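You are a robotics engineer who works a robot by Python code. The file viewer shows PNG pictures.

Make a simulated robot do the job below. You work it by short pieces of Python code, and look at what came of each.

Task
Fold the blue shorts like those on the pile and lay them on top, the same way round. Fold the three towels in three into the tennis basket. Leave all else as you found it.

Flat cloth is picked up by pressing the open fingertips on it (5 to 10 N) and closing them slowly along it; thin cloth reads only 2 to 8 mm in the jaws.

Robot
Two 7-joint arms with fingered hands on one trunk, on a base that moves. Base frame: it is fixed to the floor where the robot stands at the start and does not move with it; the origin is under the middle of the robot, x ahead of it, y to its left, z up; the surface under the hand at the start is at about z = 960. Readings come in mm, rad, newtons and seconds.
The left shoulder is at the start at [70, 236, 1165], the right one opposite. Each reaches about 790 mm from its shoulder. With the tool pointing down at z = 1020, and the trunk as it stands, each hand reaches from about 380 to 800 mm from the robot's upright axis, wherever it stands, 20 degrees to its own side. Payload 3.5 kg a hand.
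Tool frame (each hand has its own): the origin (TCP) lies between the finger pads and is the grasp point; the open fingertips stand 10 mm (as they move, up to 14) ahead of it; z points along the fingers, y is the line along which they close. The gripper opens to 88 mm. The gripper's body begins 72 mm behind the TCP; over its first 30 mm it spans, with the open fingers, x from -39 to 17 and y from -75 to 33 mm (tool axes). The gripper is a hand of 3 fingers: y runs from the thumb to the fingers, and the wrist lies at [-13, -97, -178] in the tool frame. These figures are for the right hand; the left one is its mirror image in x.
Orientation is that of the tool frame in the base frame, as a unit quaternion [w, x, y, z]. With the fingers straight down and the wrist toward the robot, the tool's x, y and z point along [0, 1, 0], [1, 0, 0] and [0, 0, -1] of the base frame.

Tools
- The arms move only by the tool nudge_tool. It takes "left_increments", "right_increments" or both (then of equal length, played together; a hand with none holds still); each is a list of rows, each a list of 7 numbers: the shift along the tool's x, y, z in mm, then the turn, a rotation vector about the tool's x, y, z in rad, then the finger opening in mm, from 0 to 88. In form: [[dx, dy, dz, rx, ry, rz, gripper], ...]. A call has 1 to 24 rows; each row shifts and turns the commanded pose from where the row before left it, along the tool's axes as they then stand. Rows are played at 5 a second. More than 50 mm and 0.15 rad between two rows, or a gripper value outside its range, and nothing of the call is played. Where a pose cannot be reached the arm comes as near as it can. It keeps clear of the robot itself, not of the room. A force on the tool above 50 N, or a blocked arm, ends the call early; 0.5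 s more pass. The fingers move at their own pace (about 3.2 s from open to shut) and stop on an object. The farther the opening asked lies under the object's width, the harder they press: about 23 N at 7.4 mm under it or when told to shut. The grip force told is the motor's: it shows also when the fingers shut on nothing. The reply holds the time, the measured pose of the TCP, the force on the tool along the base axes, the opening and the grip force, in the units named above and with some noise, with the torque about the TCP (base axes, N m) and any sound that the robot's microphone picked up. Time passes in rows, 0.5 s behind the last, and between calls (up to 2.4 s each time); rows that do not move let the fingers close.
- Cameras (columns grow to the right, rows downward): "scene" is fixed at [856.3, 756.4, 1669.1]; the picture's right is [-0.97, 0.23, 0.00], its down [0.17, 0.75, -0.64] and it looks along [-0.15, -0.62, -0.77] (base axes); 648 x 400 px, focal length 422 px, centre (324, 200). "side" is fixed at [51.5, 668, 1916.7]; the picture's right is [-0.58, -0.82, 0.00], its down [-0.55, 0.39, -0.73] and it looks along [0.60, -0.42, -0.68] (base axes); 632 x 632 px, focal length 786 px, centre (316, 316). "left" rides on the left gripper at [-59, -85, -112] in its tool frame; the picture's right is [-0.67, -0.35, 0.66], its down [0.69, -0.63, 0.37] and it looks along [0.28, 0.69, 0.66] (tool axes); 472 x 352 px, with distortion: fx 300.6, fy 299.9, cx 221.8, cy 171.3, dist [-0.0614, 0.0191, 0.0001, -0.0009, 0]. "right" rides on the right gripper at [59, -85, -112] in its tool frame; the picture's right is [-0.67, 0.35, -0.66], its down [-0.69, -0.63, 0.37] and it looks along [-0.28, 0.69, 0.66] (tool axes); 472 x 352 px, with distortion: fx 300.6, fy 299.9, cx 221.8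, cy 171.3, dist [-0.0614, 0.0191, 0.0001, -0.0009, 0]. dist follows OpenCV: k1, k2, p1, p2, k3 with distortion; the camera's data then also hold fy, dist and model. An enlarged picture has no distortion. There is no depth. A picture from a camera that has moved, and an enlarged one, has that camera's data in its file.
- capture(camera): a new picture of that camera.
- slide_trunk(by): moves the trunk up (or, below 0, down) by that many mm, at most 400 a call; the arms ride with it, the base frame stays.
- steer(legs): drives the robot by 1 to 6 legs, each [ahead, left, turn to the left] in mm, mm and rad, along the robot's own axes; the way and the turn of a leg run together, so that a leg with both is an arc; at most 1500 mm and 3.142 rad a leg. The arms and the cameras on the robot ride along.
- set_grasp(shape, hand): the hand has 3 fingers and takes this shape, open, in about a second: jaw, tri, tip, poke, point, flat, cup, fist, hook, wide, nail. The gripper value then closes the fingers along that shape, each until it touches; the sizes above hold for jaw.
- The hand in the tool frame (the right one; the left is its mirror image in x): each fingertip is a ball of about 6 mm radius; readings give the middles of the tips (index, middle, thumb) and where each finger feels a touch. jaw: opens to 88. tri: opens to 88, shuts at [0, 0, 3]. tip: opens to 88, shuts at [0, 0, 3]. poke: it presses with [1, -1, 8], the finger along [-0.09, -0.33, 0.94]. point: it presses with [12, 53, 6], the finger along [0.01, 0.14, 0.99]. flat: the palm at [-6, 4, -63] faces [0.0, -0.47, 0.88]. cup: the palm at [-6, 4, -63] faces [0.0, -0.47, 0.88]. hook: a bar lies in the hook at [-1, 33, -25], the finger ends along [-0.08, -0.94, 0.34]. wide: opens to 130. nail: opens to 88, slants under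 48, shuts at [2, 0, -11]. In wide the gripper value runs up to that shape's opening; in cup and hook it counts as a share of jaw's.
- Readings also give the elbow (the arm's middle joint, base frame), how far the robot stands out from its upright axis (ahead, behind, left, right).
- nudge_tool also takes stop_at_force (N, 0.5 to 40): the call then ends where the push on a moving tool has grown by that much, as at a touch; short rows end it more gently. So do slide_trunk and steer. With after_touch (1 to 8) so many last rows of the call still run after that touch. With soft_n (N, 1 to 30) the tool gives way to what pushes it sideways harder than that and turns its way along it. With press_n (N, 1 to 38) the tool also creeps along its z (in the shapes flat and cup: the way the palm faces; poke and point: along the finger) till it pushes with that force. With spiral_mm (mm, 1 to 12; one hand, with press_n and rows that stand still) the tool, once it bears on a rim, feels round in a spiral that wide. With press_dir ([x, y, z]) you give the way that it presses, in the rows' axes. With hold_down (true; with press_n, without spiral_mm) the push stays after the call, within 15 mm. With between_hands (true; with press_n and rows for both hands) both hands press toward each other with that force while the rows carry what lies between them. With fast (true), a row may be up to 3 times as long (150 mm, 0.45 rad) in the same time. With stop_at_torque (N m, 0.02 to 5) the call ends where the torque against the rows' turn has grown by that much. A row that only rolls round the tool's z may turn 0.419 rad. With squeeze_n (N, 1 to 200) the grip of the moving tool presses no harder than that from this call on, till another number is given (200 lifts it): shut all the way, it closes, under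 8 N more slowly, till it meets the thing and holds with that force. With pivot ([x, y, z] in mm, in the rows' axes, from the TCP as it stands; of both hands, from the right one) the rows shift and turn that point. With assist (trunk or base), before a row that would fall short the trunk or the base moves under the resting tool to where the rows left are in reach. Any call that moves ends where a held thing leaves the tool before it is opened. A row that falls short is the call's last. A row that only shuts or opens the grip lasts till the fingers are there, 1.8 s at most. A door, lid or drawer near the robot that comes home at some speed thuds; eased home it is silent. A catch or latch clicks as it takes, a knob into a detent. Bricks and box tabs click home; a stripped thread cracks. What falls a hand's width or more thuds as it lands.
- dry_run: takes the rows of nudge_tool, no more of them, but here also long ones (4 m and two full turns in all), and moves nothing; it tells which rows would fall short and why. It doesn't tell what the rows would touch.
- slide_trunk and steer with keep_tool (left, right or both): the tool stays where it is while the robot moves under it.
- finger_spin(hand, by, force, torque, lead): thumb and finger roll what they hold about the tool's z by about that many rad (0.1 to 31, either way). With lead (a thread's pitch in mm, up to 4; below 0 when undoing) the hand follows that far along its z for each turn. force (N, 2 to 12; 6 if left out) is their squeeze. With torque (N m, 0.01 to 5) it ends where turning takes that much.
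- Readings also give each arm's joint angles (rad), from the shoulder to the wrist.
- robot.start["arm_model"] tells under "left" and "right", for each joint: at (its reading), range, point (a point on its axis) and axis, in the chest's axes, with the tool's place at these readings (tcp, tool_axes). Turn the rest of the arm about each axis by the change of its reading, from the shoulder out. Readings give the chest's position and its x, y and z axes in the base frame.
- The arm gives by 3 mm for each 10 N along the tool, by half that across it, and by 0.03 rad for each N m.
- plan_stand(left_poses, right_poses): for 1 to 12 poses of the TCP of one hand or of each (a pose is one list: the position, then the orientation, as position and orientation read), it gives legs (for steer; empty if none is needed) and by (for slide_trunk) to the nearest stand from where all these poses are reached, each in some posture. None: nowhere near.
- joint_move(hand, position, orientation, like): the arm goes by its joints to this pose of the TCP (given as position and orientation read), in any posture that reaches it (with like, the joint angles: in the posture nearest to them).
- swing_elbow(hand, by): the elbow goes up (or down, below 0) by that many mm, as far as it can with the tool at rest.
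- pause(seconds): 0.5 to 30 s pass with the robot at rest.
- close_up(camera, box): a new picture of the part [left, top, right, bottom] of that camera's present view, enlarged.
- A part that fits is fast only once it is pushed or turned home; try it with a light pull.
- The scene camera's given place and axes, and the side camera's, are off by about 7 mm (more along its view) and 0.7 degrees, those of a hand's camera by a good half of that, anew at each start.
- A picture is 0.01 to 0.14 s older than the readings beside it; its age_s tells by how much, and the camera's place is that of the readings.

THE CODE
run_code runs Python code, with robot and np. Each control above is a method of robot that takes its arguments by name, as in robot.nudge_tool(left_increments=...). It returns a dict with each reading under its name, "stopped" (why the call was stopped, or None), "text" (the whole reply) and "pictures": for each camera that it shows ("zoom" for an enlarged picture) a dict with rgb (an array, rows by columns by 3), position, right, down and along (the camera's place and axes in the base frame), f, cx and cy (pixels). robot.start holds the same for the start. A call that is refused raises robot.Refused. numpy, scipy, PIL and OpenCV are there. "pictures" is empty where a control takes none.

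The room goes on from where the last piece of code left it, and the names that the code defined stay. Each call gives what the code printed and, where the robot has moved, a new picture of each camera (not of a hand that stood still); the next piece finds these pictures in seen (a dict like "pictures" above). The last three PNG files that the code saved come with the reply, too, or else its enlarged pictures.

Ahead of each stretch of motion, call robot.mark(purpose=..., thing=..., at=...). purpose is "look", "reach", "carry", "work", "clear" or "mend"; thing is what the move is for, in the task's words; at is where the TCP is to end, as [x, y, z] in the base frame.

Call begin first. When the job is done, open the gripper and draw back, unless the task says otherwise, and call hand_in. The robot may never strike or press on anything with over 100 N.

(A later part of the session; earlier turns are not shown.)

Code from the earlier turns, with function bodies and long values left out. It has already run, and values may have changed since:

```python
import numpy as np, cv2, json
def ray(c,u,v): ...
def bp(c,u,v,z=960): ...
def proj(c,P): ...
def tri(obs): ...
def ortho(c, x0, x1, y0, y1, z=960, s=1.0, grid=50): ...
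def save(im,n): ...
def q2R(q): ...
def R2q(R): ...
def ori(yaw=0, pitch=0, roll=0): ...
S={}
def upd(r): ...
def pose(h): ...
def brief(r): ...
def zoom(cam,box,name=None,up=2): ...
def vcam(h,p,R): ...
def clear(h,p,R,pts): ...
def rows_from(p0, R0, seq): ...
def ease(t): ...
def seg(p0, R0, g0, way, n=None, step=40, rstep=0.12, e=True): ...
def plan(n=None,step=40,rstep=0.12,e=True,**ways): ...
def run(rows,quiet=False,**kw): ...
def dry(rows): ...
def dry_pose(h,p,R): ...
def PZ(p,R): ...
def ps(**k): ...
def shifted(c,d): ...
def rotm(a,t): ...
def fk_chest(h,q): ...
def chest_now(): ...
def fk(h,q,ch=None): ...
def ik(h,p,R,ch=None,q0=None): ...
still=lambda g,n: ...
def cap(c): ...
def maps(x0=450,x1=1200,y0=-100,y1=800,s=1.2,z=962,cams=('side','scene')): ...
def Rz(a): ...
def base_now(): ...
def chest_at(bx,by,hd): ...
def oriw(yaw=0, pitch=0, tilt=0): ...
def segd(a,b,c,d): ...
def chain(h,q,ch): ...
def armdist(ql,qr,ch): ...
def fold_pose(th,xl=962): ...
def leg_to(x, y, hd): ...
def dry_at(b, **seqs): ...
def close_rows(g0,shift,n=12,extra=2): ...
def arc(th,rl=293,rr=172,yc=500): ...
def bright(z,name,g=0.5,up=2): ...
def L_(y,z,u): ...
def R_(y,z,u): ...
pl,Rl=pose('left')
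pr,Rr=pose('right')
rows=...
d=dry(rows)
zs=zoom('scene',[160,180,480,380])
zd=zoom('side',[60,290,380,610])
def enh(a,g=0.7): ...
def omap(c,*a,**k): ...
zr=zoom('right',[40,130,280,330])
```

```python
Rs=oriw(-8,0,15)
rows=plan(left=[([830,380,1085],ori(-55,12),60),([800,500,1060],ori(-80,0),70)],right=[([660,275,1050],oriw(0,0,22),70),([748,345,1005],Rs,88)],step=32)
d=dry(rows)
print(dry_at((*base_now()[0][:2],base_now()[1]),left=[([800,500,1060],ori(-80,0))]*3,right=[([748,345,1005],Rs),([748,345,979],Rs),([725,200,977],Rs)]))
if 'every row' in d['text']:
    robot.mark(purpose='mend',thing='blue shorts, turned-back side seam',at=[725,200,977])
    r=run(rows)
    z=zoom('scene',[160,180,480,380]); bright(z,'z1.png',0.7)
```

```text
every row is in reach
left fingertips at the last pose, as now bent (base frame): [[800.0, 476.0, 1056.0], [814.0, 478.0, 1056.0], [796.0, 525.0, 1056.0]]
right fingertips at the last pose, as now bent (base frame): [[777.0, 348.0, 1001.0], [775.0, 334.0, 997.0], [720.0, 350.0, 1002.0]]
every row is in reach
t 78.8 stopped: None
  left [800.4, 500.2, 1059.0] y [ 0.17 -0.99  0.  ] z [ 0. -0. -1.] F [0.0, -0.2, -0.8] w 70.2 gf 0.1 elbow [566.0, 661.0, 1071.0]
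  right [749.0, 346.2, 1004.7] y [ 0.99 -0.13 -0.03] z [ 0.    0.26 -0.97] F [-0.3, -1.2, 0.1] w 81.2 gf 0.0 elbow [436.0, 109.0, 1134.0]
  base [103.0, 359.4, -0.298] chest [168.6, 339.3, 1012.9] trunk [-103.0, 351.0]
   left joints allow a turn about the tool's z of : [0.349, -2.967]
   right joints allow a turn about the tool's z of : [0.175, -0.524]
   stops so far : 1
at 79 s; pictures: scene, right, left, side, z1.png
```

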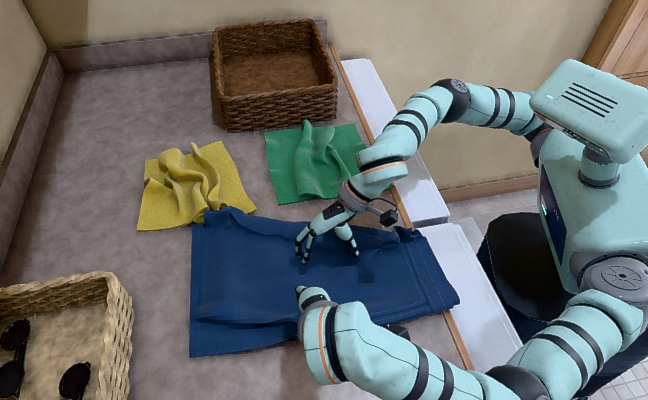

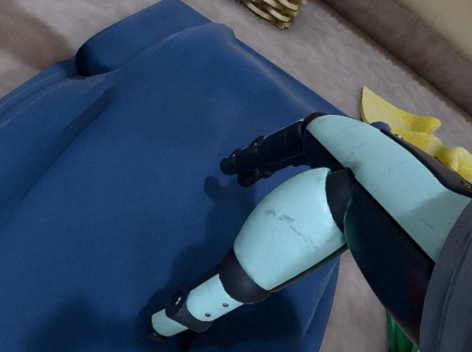

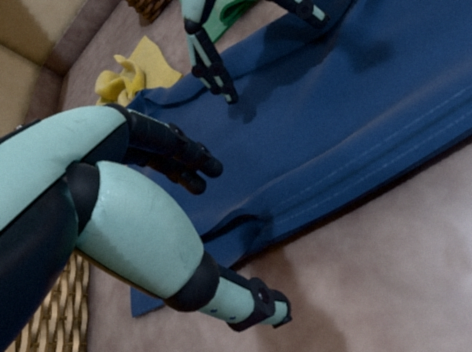

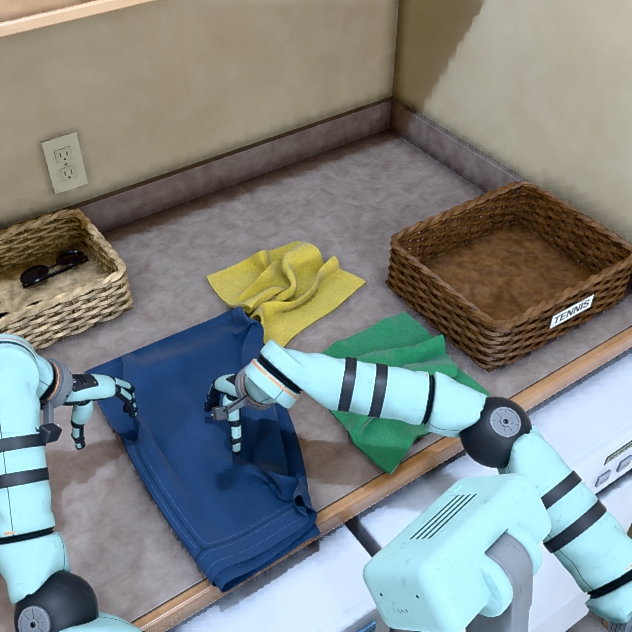

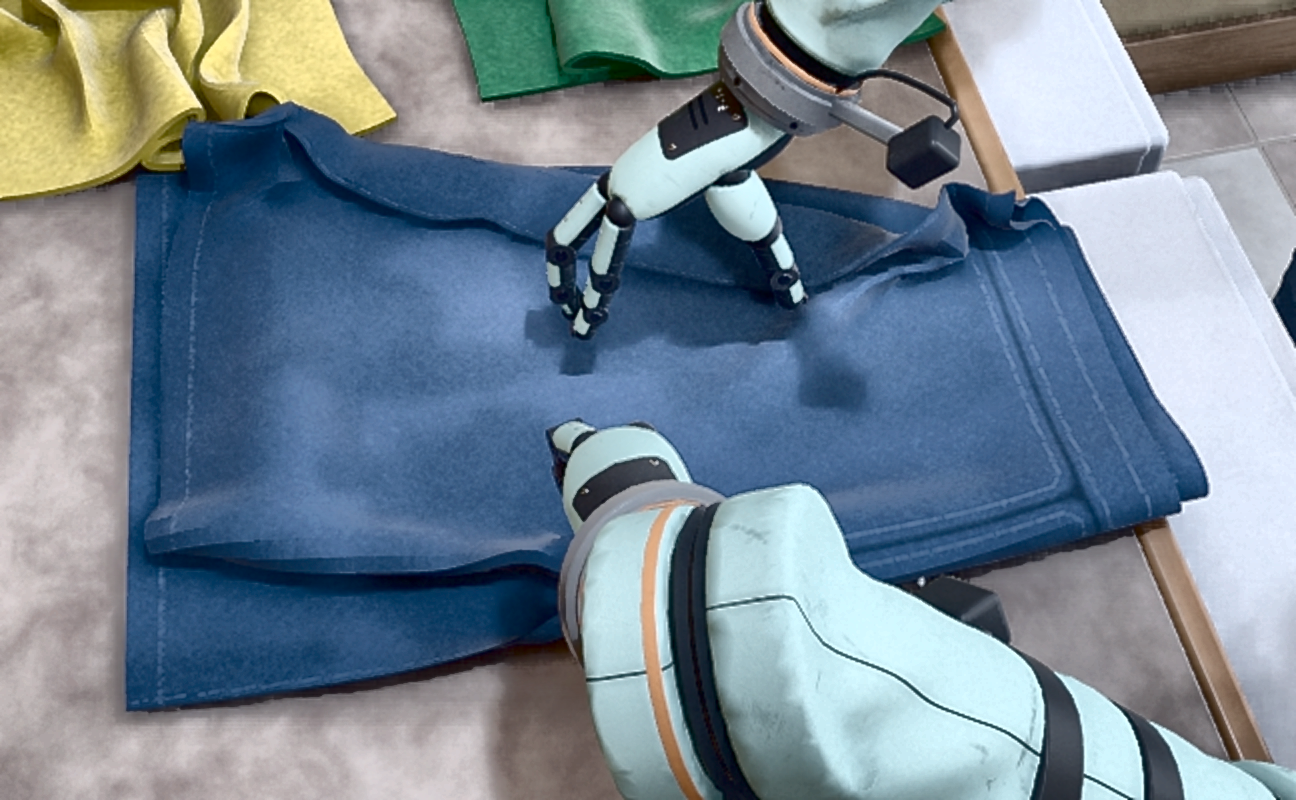

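```python
rows=plan(right=[([748,344,980],Rs,88),([742,300,978.5],Rs,88),([732,240,978],Rs,88),([724,198,978],Rs,88),([715,185,1015],Rs,88)],step=14)
r=run(rows)
z=zoom('scene',[160,170,480,370]); bright(z,'z1.png',0.7)
z=zoom('side',[60,290,380,610]); bright(z,'z2.png',0.8)
```

```text
t 85.5 stopped: None
  left [800.5, 500.3, 1059.0] y [ 0.17 -0.99  0.  ] z [ 0. -0. -1.] F [0.1, 1.7, 0.1] w 70.2 gf 0.0 elbow [566.0, 661.0, 1072.0]
  right [714.6, 184.5, 1015.0] y [ 0.99 -0.13 -0.03] z [ 0.    0.26 -0.97] F [-0.2, -0.8, -0.2] w 81.7 gf 0.0 elbow [395.0, -43.0, 1141.0]
  base [103.0, 359.3, -0.298] chest [167.9, 338.9, 1014.0] trunk [-103.0, 351.0]
   right joints allow a turn about the tool's z of : [1.222, -0.349]
   stops so far : 1
at 86 s; pictures: scene, right, side, z1.png, z2.png
```

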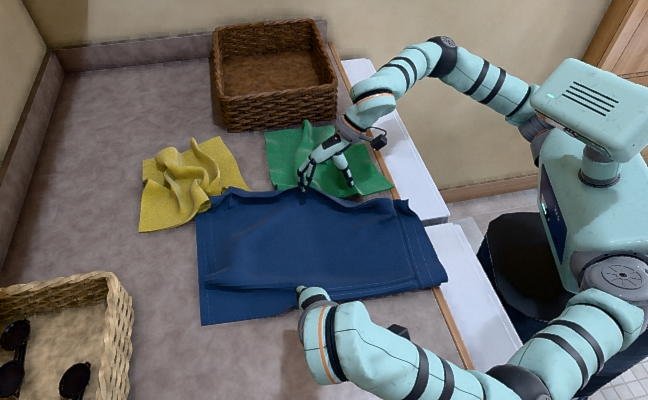

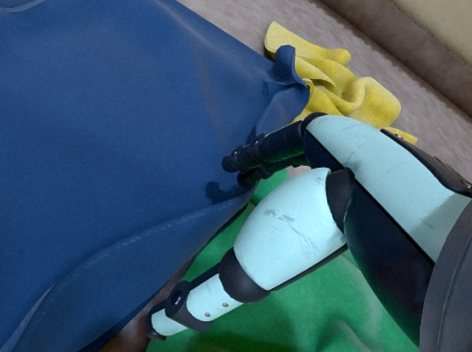

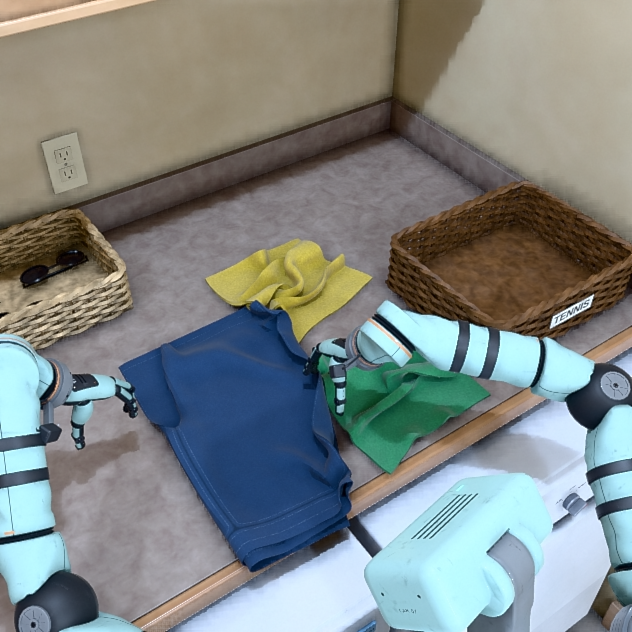

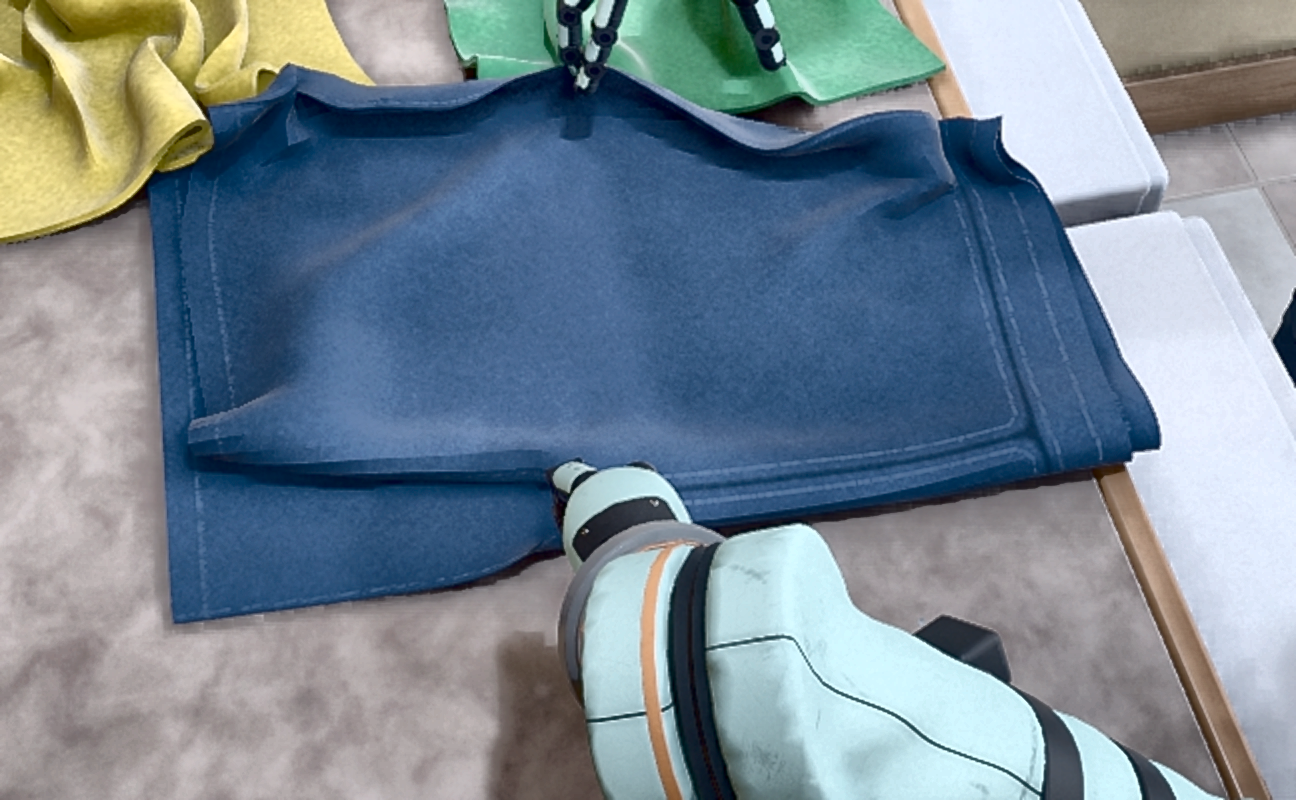

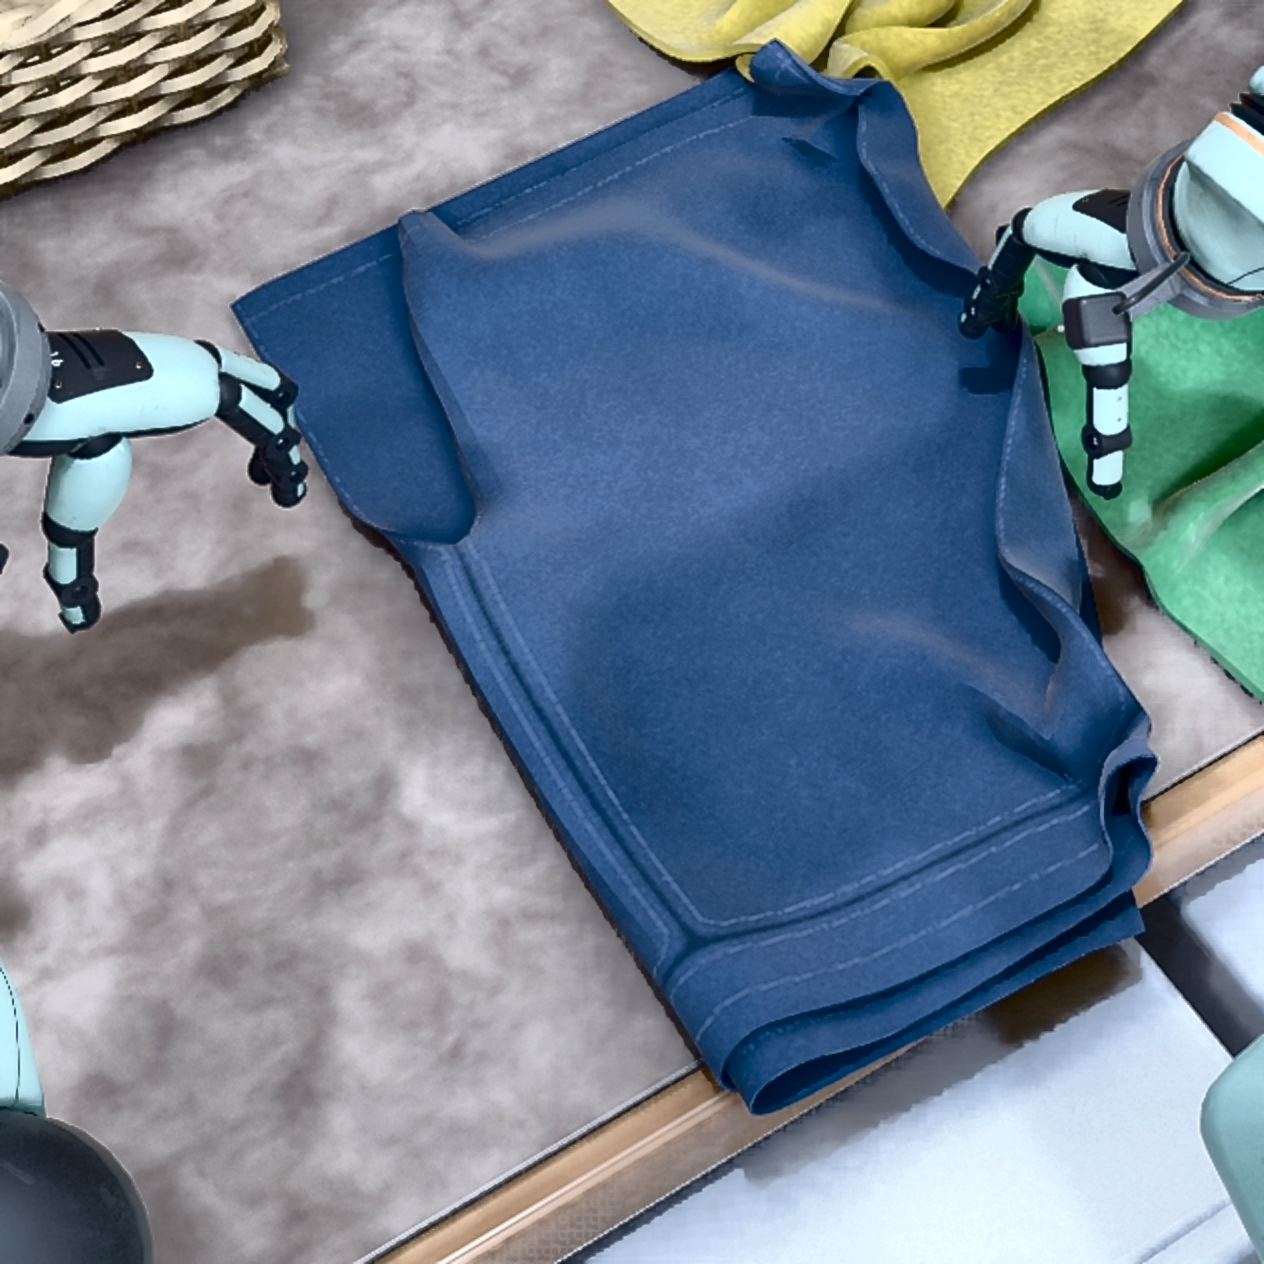

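```python
zs=zoom('scene',[160,160,480,360]); zd=zoom('side',[80,280,400,600])
save(np.hstack([omap(zs,490,1040,100,500,z=975,s=1.7),omap(zd,490,1040,100,500,z=975,s=1.7)]),'o1.png')
zl=cap('left'); save(omap(zl,550,1040,100,550,z=975,s=1.7),'o2.png')
```

```text
at 90 s; pictures: o1.png, o2.png
```

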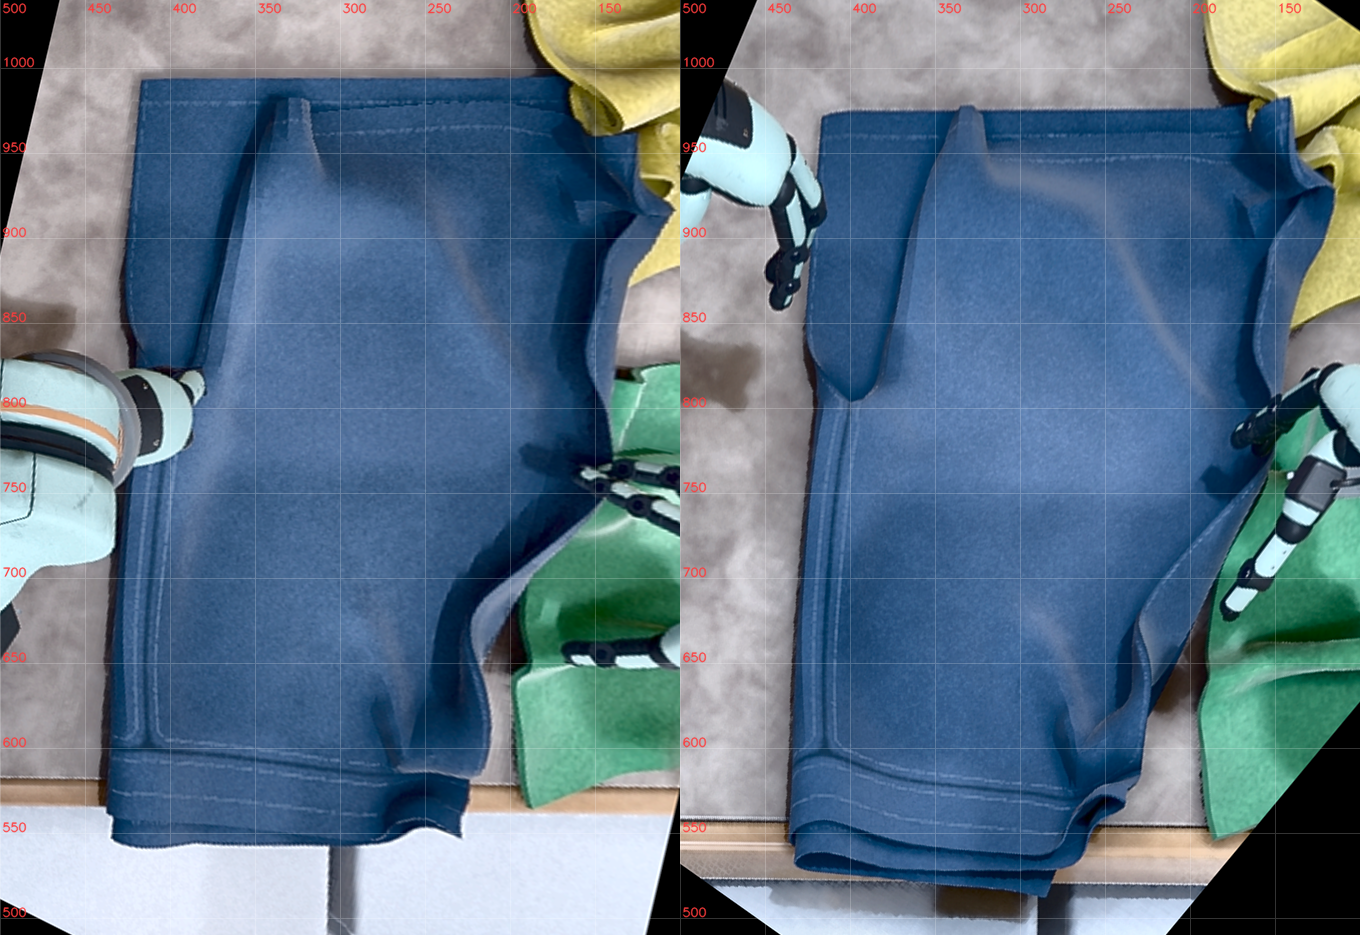

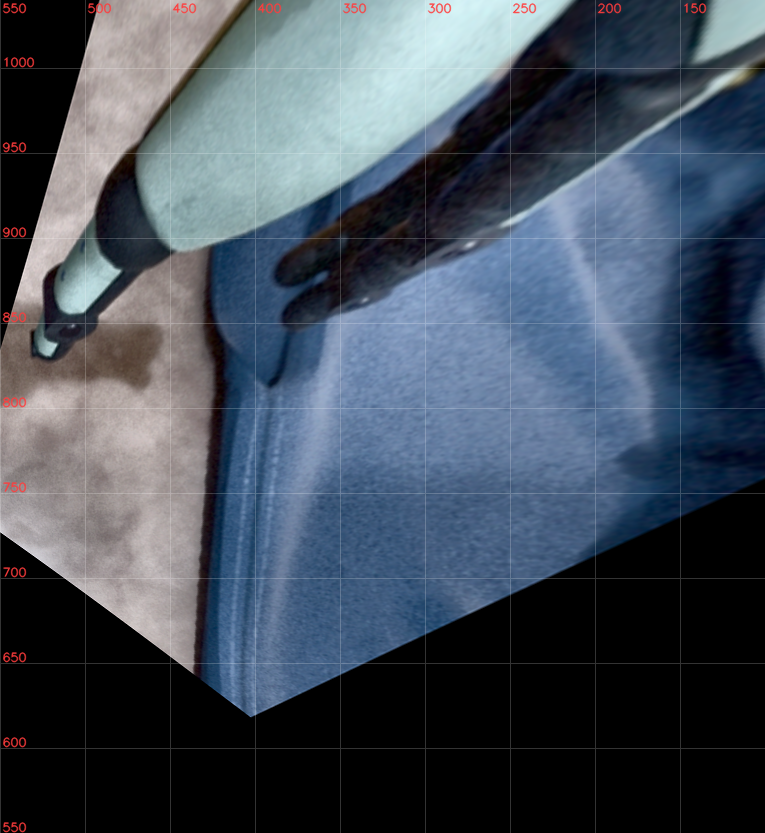

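```python
rows=plan(left=[([788,425,1030],ori(-92,0),70),([785,403,1000],ori(-94,0),70),([785,402,978],ori(-94,0),70)],step=22)
d=dry(rows)
if 'every row' in d['text']:
    robot.mark(purpose='mend',thing='blue shorts, even up the halves at the middle seam',at=[785,402,978])
    r=run(rows)
    z=zoom('left',[130,110,380,340]); bright(z,'z1.png',0.7)
```

```text
every row is in reach
left fingertips at the last pose, as now bent (base frame): [[778.0, 361.0, 975.0], [793.0, 360.0, 975.0], [788.0, 444.0, 975.0]]
t 94.9 stopped: stopped in row 9 (left hand): the arm was blocked (forearm on something outside); the commanded pose is now the measured one
  left [784.1, 402.1, 991.1] y [-0.06 -1.   -0.  ] z [-0.  0. -1.] F [1.1, 1.7, -0.3] w 70.2 gf 0.0 elbow [582.0, 629.0, 1036.0]
  right [714.1, 184.5, 1015.2] y [ 0.99 -0.13 -0.03] z [ 0.    0.26 -0.97] F [-0.3, -1.3, 1.0] w 81.7 gf 0.0 elbow [395.0, -43.0, 1141.0]
  base [102.9, 359.3, -0.298] chest [167.3, 338.7, 1014.5] trunk [-105.0, 350.0]
   left joints allow a turn about the tool's z of : [0.349, -2.967]
   the left forearm leant on something, up to 28 N : 
   stops so far : 2
   stopped in row 9 (left hand) : the arm was blocked (forearm on something outside); the commanded pose is now the measured one
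at 95 s; pictures: scene, left, side, z1.png
```

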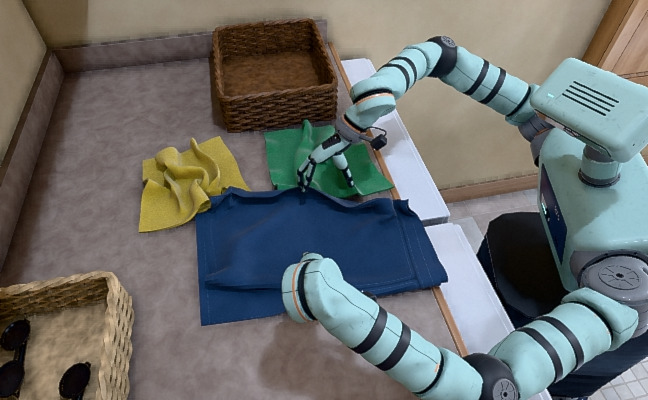

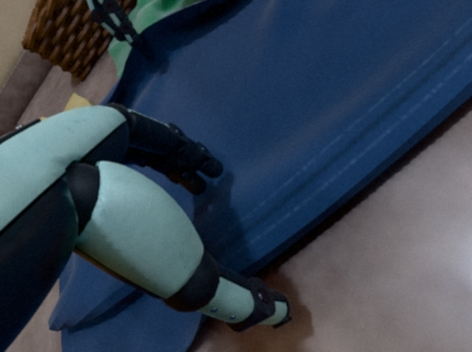

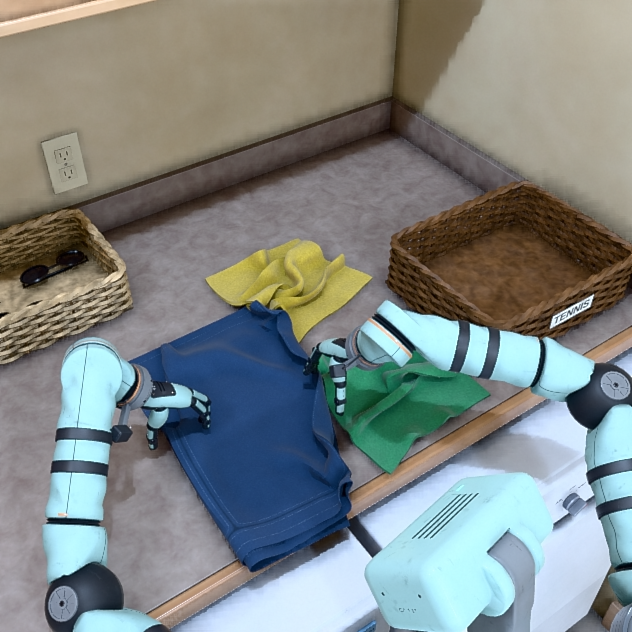

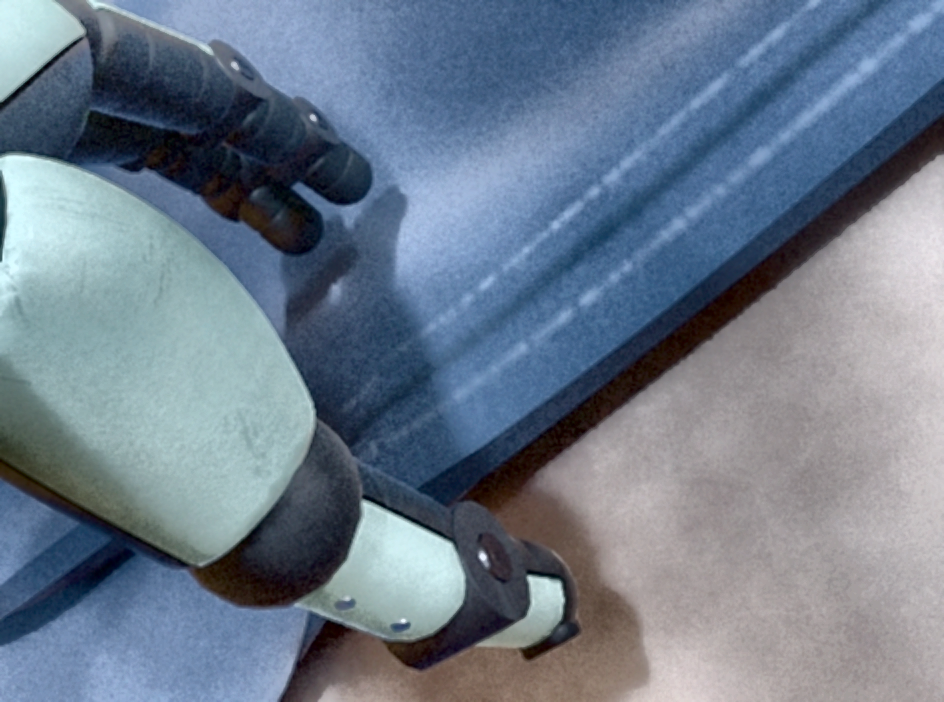

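```python
robot.mark(purpose='mend',thing='left elbow clear of the counter',at=[784,402,991])
r=brief(robot.swing_elbow(hand='left',by=80))
print(S['left_joint angles'])
```

```text
t 96.9 stopped: None
  left [784.5, 401.6, 991.7] y [-0.06 -1.   -0.  ] z [-0.01  0.   -1.  ] F [0.2, 0.9, 0.7] w 70.2 gf 0.0 elbow [560.0, 648.0, 1116.0]
  right [714.8, 184.2, 1015.1] y [ 0.99 -0.13 -0.03] z [ 0.    0.26 -0.97] F [0.0, -0.8, 1.8] w 81.7 gf 0.1 elbow [395.0, -42.0, 1141.0]
  base [103.0, 359.4, -0.298] chest [167.9, 338.4, 1014.1] trunk [-105.0, 350.0]
   stops so far : 2
[2.042, 1.208, -1.443, 1.108, 2.852, -1.651, -0.478]
at 97 s; pictures: scene, side
```

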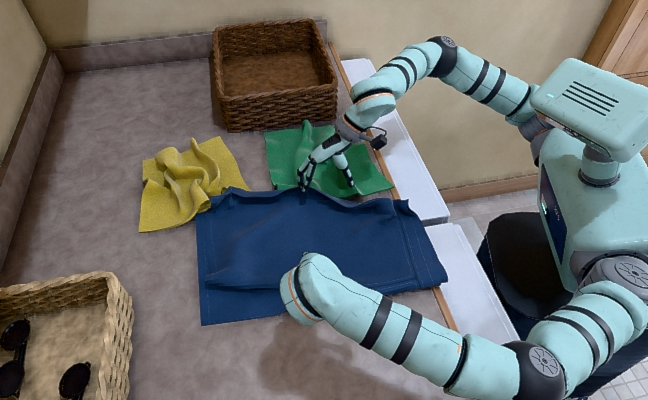

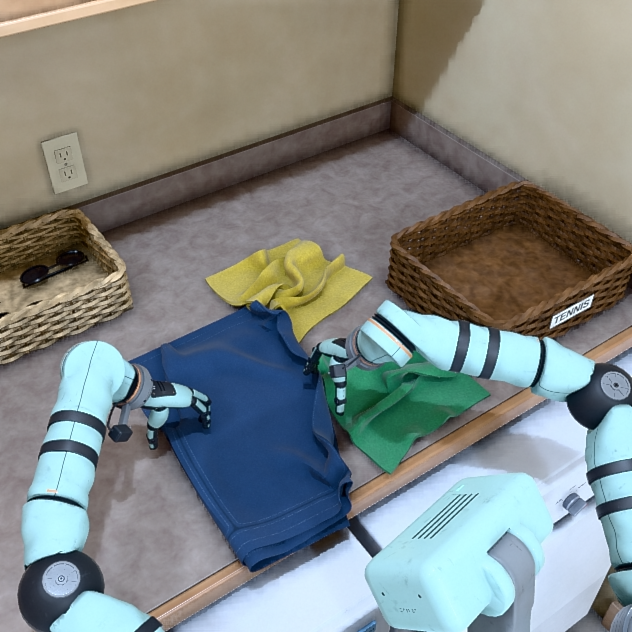

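```python
r=run(plan(left=[([785,402,977],ori(-86,0),70)],n=3))
if not r['stopped']:
    r=run({'left_increments':[[0,0,0,0,0,0,g] for g in (40,10,0)]})
    z=zoom('left',[130,110,380,340]); bright(z,'z1.png',0.7)
    z=zoom('side',[80,280,400,600]); bright(z,'z2.png',0.8)
```

```text
t 100.1 stopped: None
  left [785.0, 402.6, 976.1] y [ 0.07 -1.   -0.  ] z [ 0.01  0.   -1.  ] F [-0.1, 1.0, 0.1] w 70.2 gf 0.0 elbow [556.0, 666.0, 1104.0]
  right [714.5, 184.5, 1014.8] y [ 0.99 -0.13 -0.03] z [ 0.    0.26 -0.97] F [-0.1, -0.5, 1.8] w 81.7 gf 0.0 elbow [395.0, -42.0, 1141.0]
  base [103.0, 359.4, -0.298] chest [167.4, 338.8, 1014.6] trunk [-105.0, 350.0]
   left joints allow a turn about the tool's z of : [0.524, -2.967]
   stops so far : 2
t 102.7 stopped: None
  left [785.0, 402.3, 976.1] y [ 0.07 -1.   -0.  ] z [ 0.  0. -1.] F [-0.2, 2.0, -0.4] w 9.2 gf 22.9 elbow [556.0, 666.0, 1104.0]
  right [714.7, 184.4, 1014.7] y [ 0.99 -0.13 -0.03] z [ 0.    0.26 -0.97] F [-0.4, -0.8, 2.0] w 81.7 gf 0.0 elbow [395.0, -42.0, 1141.0]
  base [103.0, 359.4, -0.298] chest [167.7, 338.7, 1014.6] trunk [-105.0, 350.0]
   left_mean force : [-0.47, 1.98, -0.34]
   right_mean force : [-0.41, -0.7, 2.07]
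   left joints allow a turn about the tool's z of : [0.524, -2.967]
   stops so far : 2
at 104 s; pictures: scene, left, side, z1.png, z2.png
```

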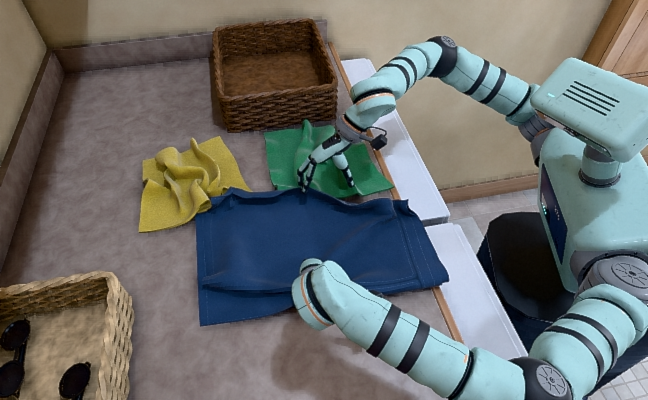

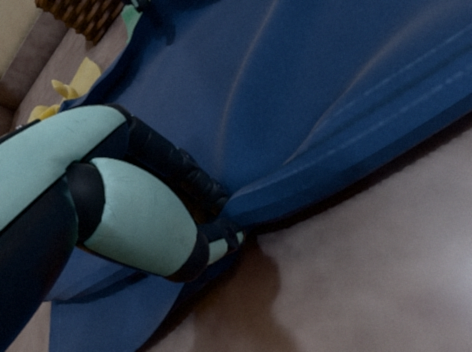

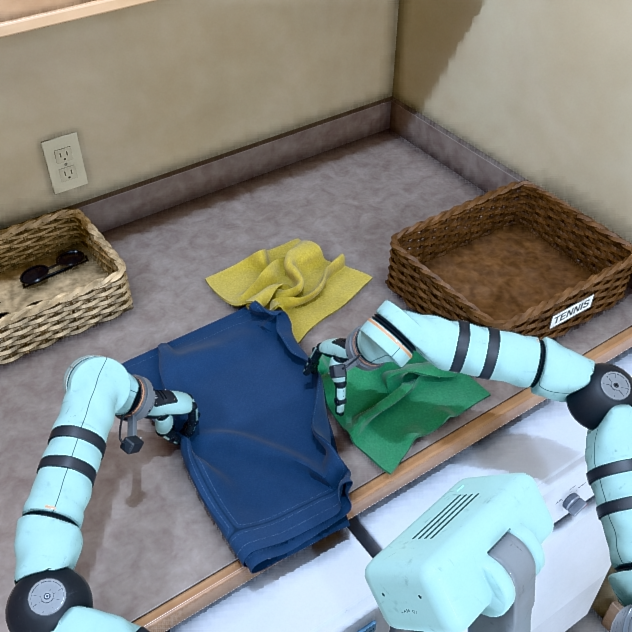

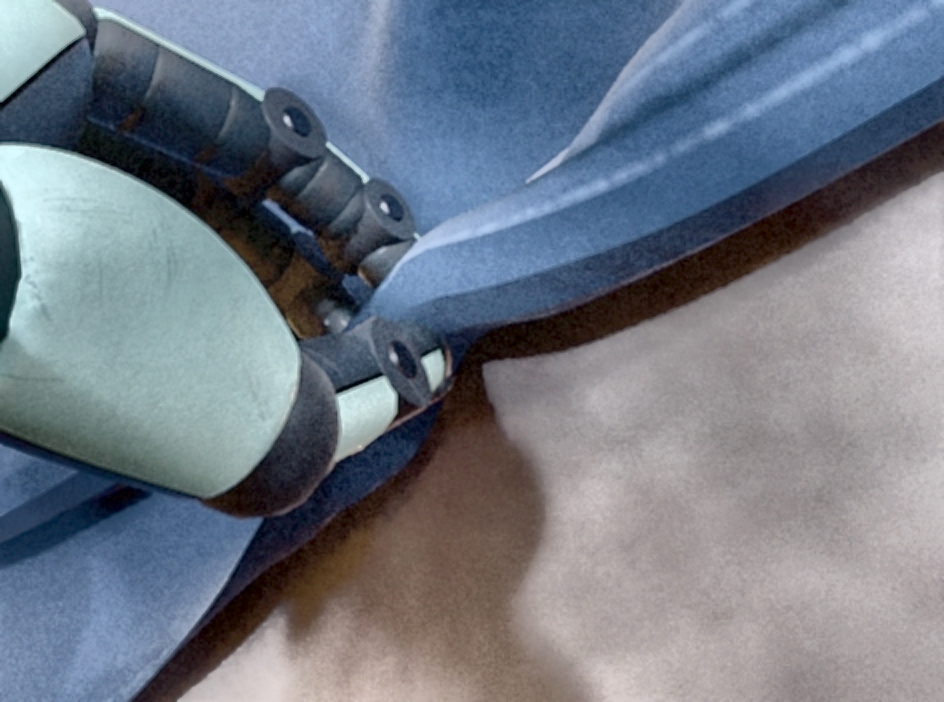

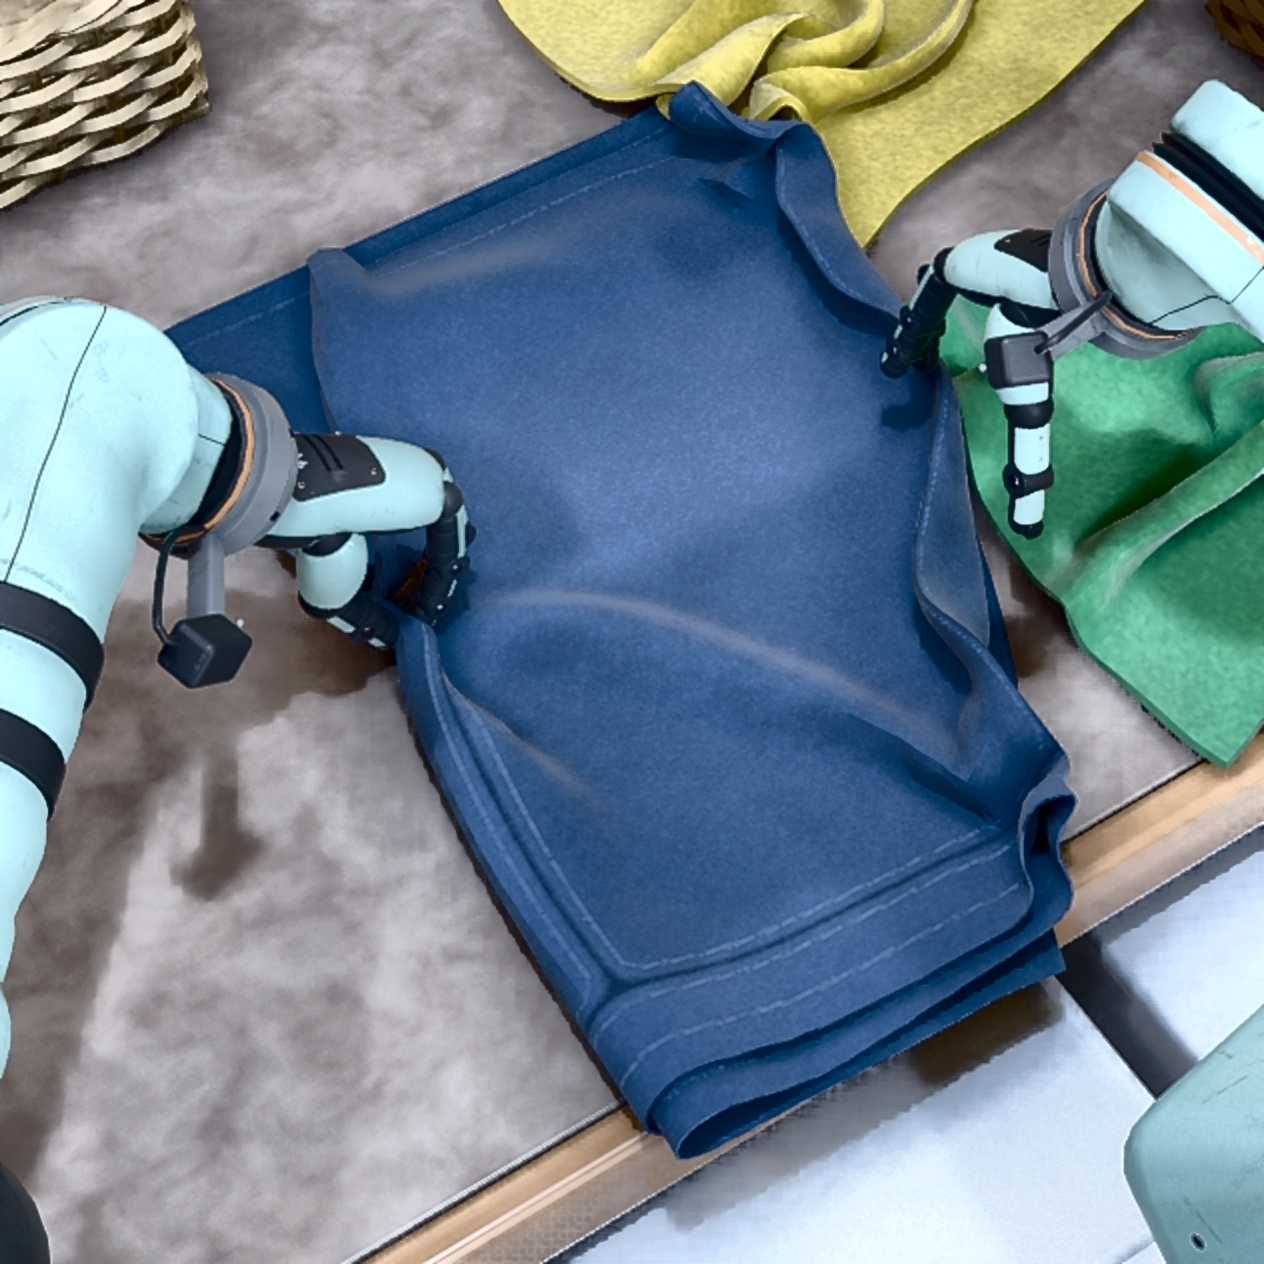

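```python
rows=plan(left=[([787,415,1000],ori(-86,0),0),([790,470,1005],ori(-86,0),0),([791,482,990],ori(-86,0),0)],right=[([718,190,992],Rs,88),([718,188,990],Rs,88),([718,186,990],Rs,88)],n=4)
r=run(rows)
z=zoom('scene',[160,170,480,370]); bright(z,'z1.png',0.7)
z=zoom('side',[60,290,380,610]); bright(z,'z2.png',0.8)
```

```text
t 107.6 stopped: None
  left [790.7, 482.2, 990.2] y [ 0.07 -1.    0.  ] z [ 0.  0. -1.] F [0.6, 0.7, 0.3] w 2.8 gf 23.4 elbow [541.0, 699.0, 1093.0]
  right [718.2, 185.7, 990.1] y [ 0.99 -0.13 -0.03] z [ 0.    0.26 -0.97] F [-0.3, 0.0, 2.2] w 81.7 gf 0.0 elbow [399.0, -45.0, 1129.0]
  base [103.0, 359.3, -0.298] chest [167.8, 338.7, 1014.6] trunk [-105.0, 350.0]
   left joints allow a turn about the tool's z of : [0.349, -3.142]
   right joints allow a turn about the tool's z of : [1.222, -0.349]
   stops so far : 2
at 109 s; pictures: scene, right, left, side, z1.png, z2.png
```

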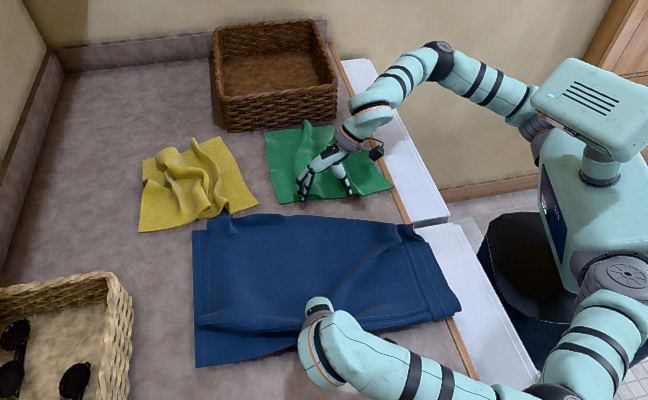

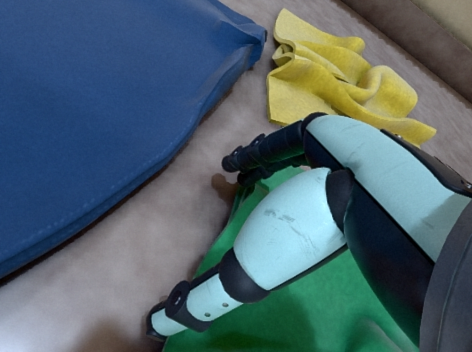

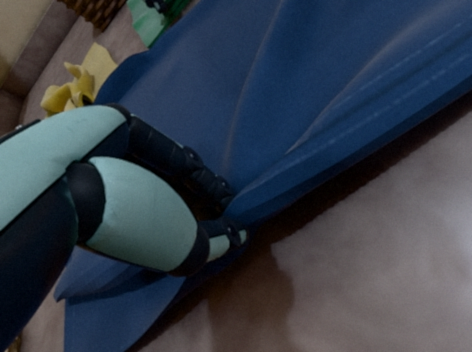

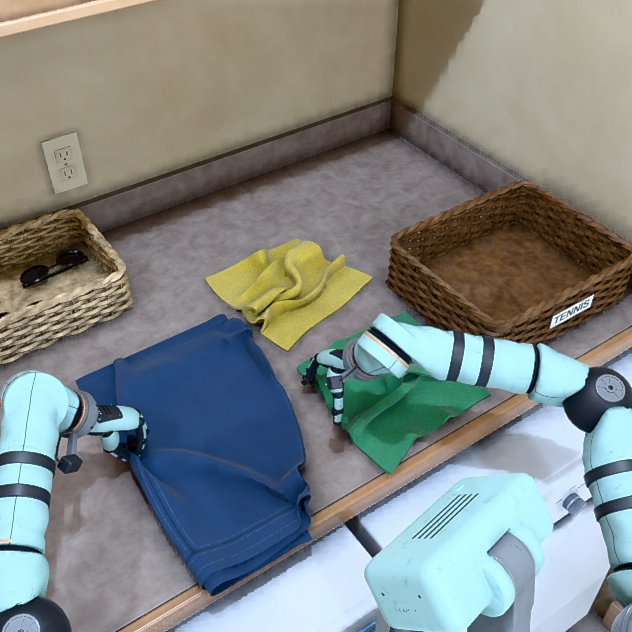

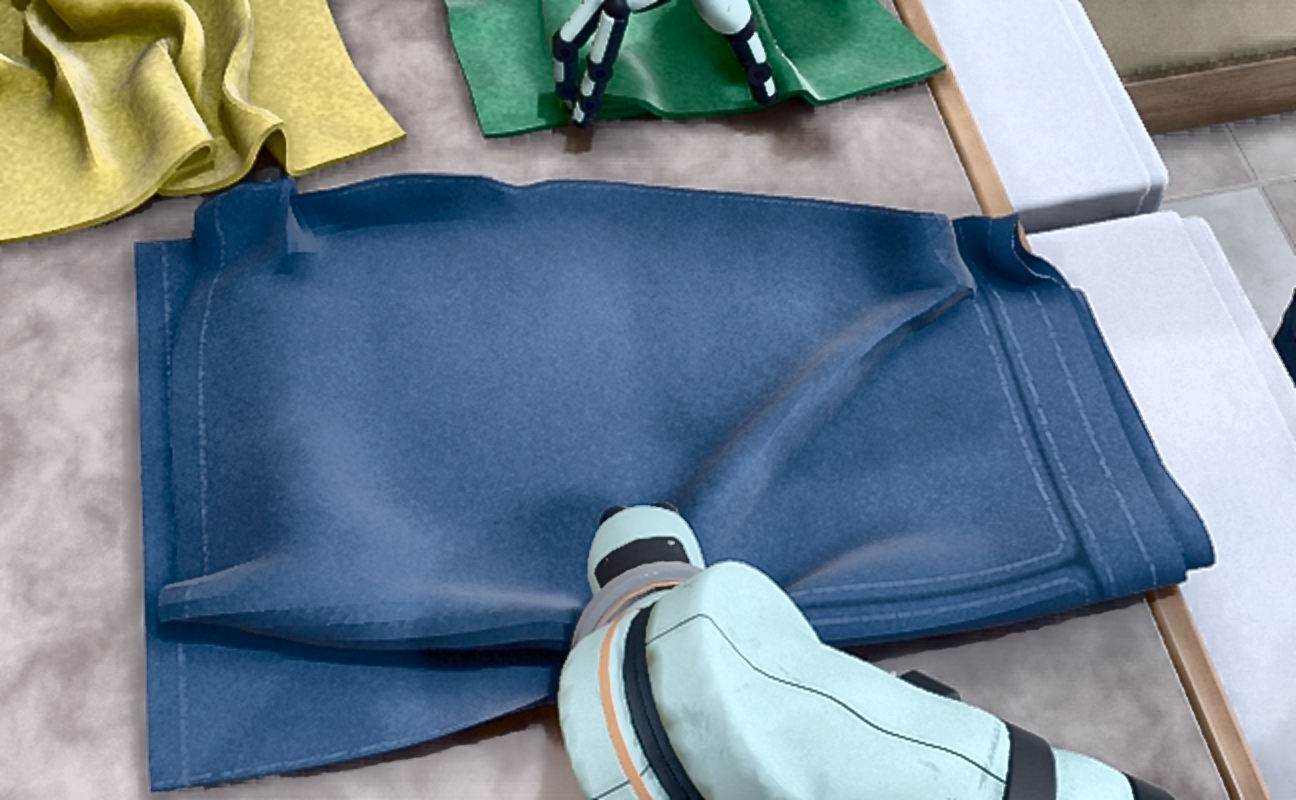

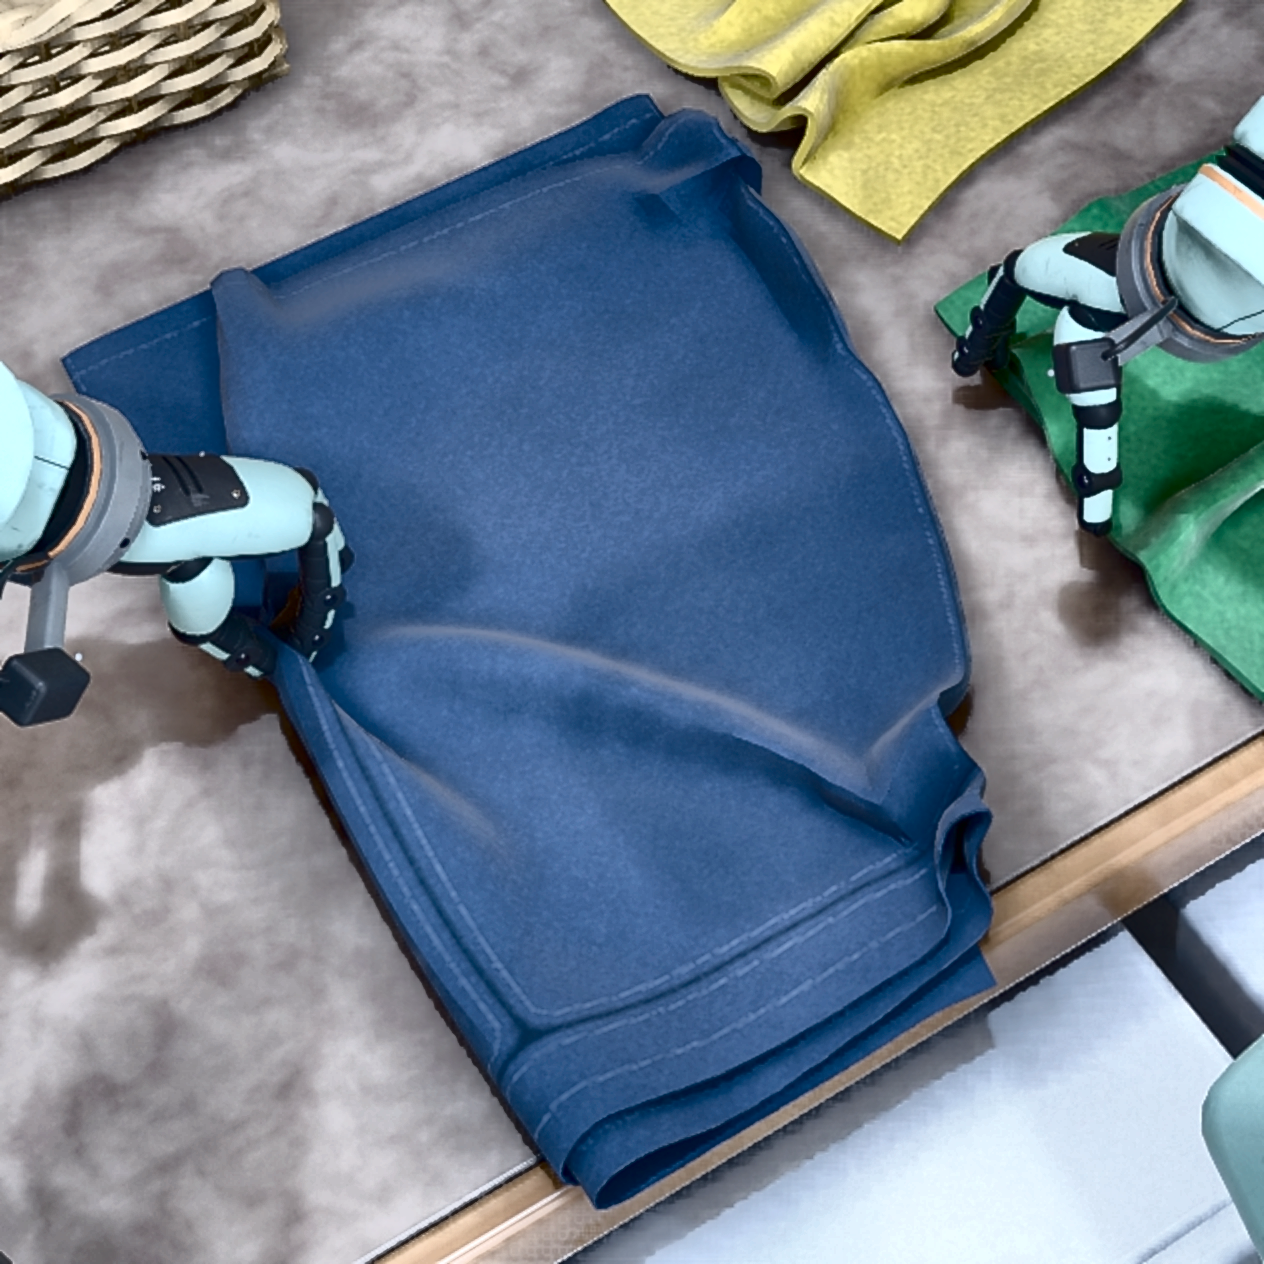

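```python
zs=zoom('scene',[160,180,480,380]); zd=zoom('side',[60,290,380,610])
save(np.hstack([omap(zs,490,1040,150,550,z=968,s=1.7),omap(zd,490,1040,150,550,z=968,s=1.7)]),'o1.png')
z=zoom('right',[0,0,300,290]); bright(z,'z1.png',0.7)
z=zoom('left',[30,110,330,352]); bright(z,'z2.png',0.7)
```

```text
at 113 s; pictures: o1.png, z1.png, z2.png
```

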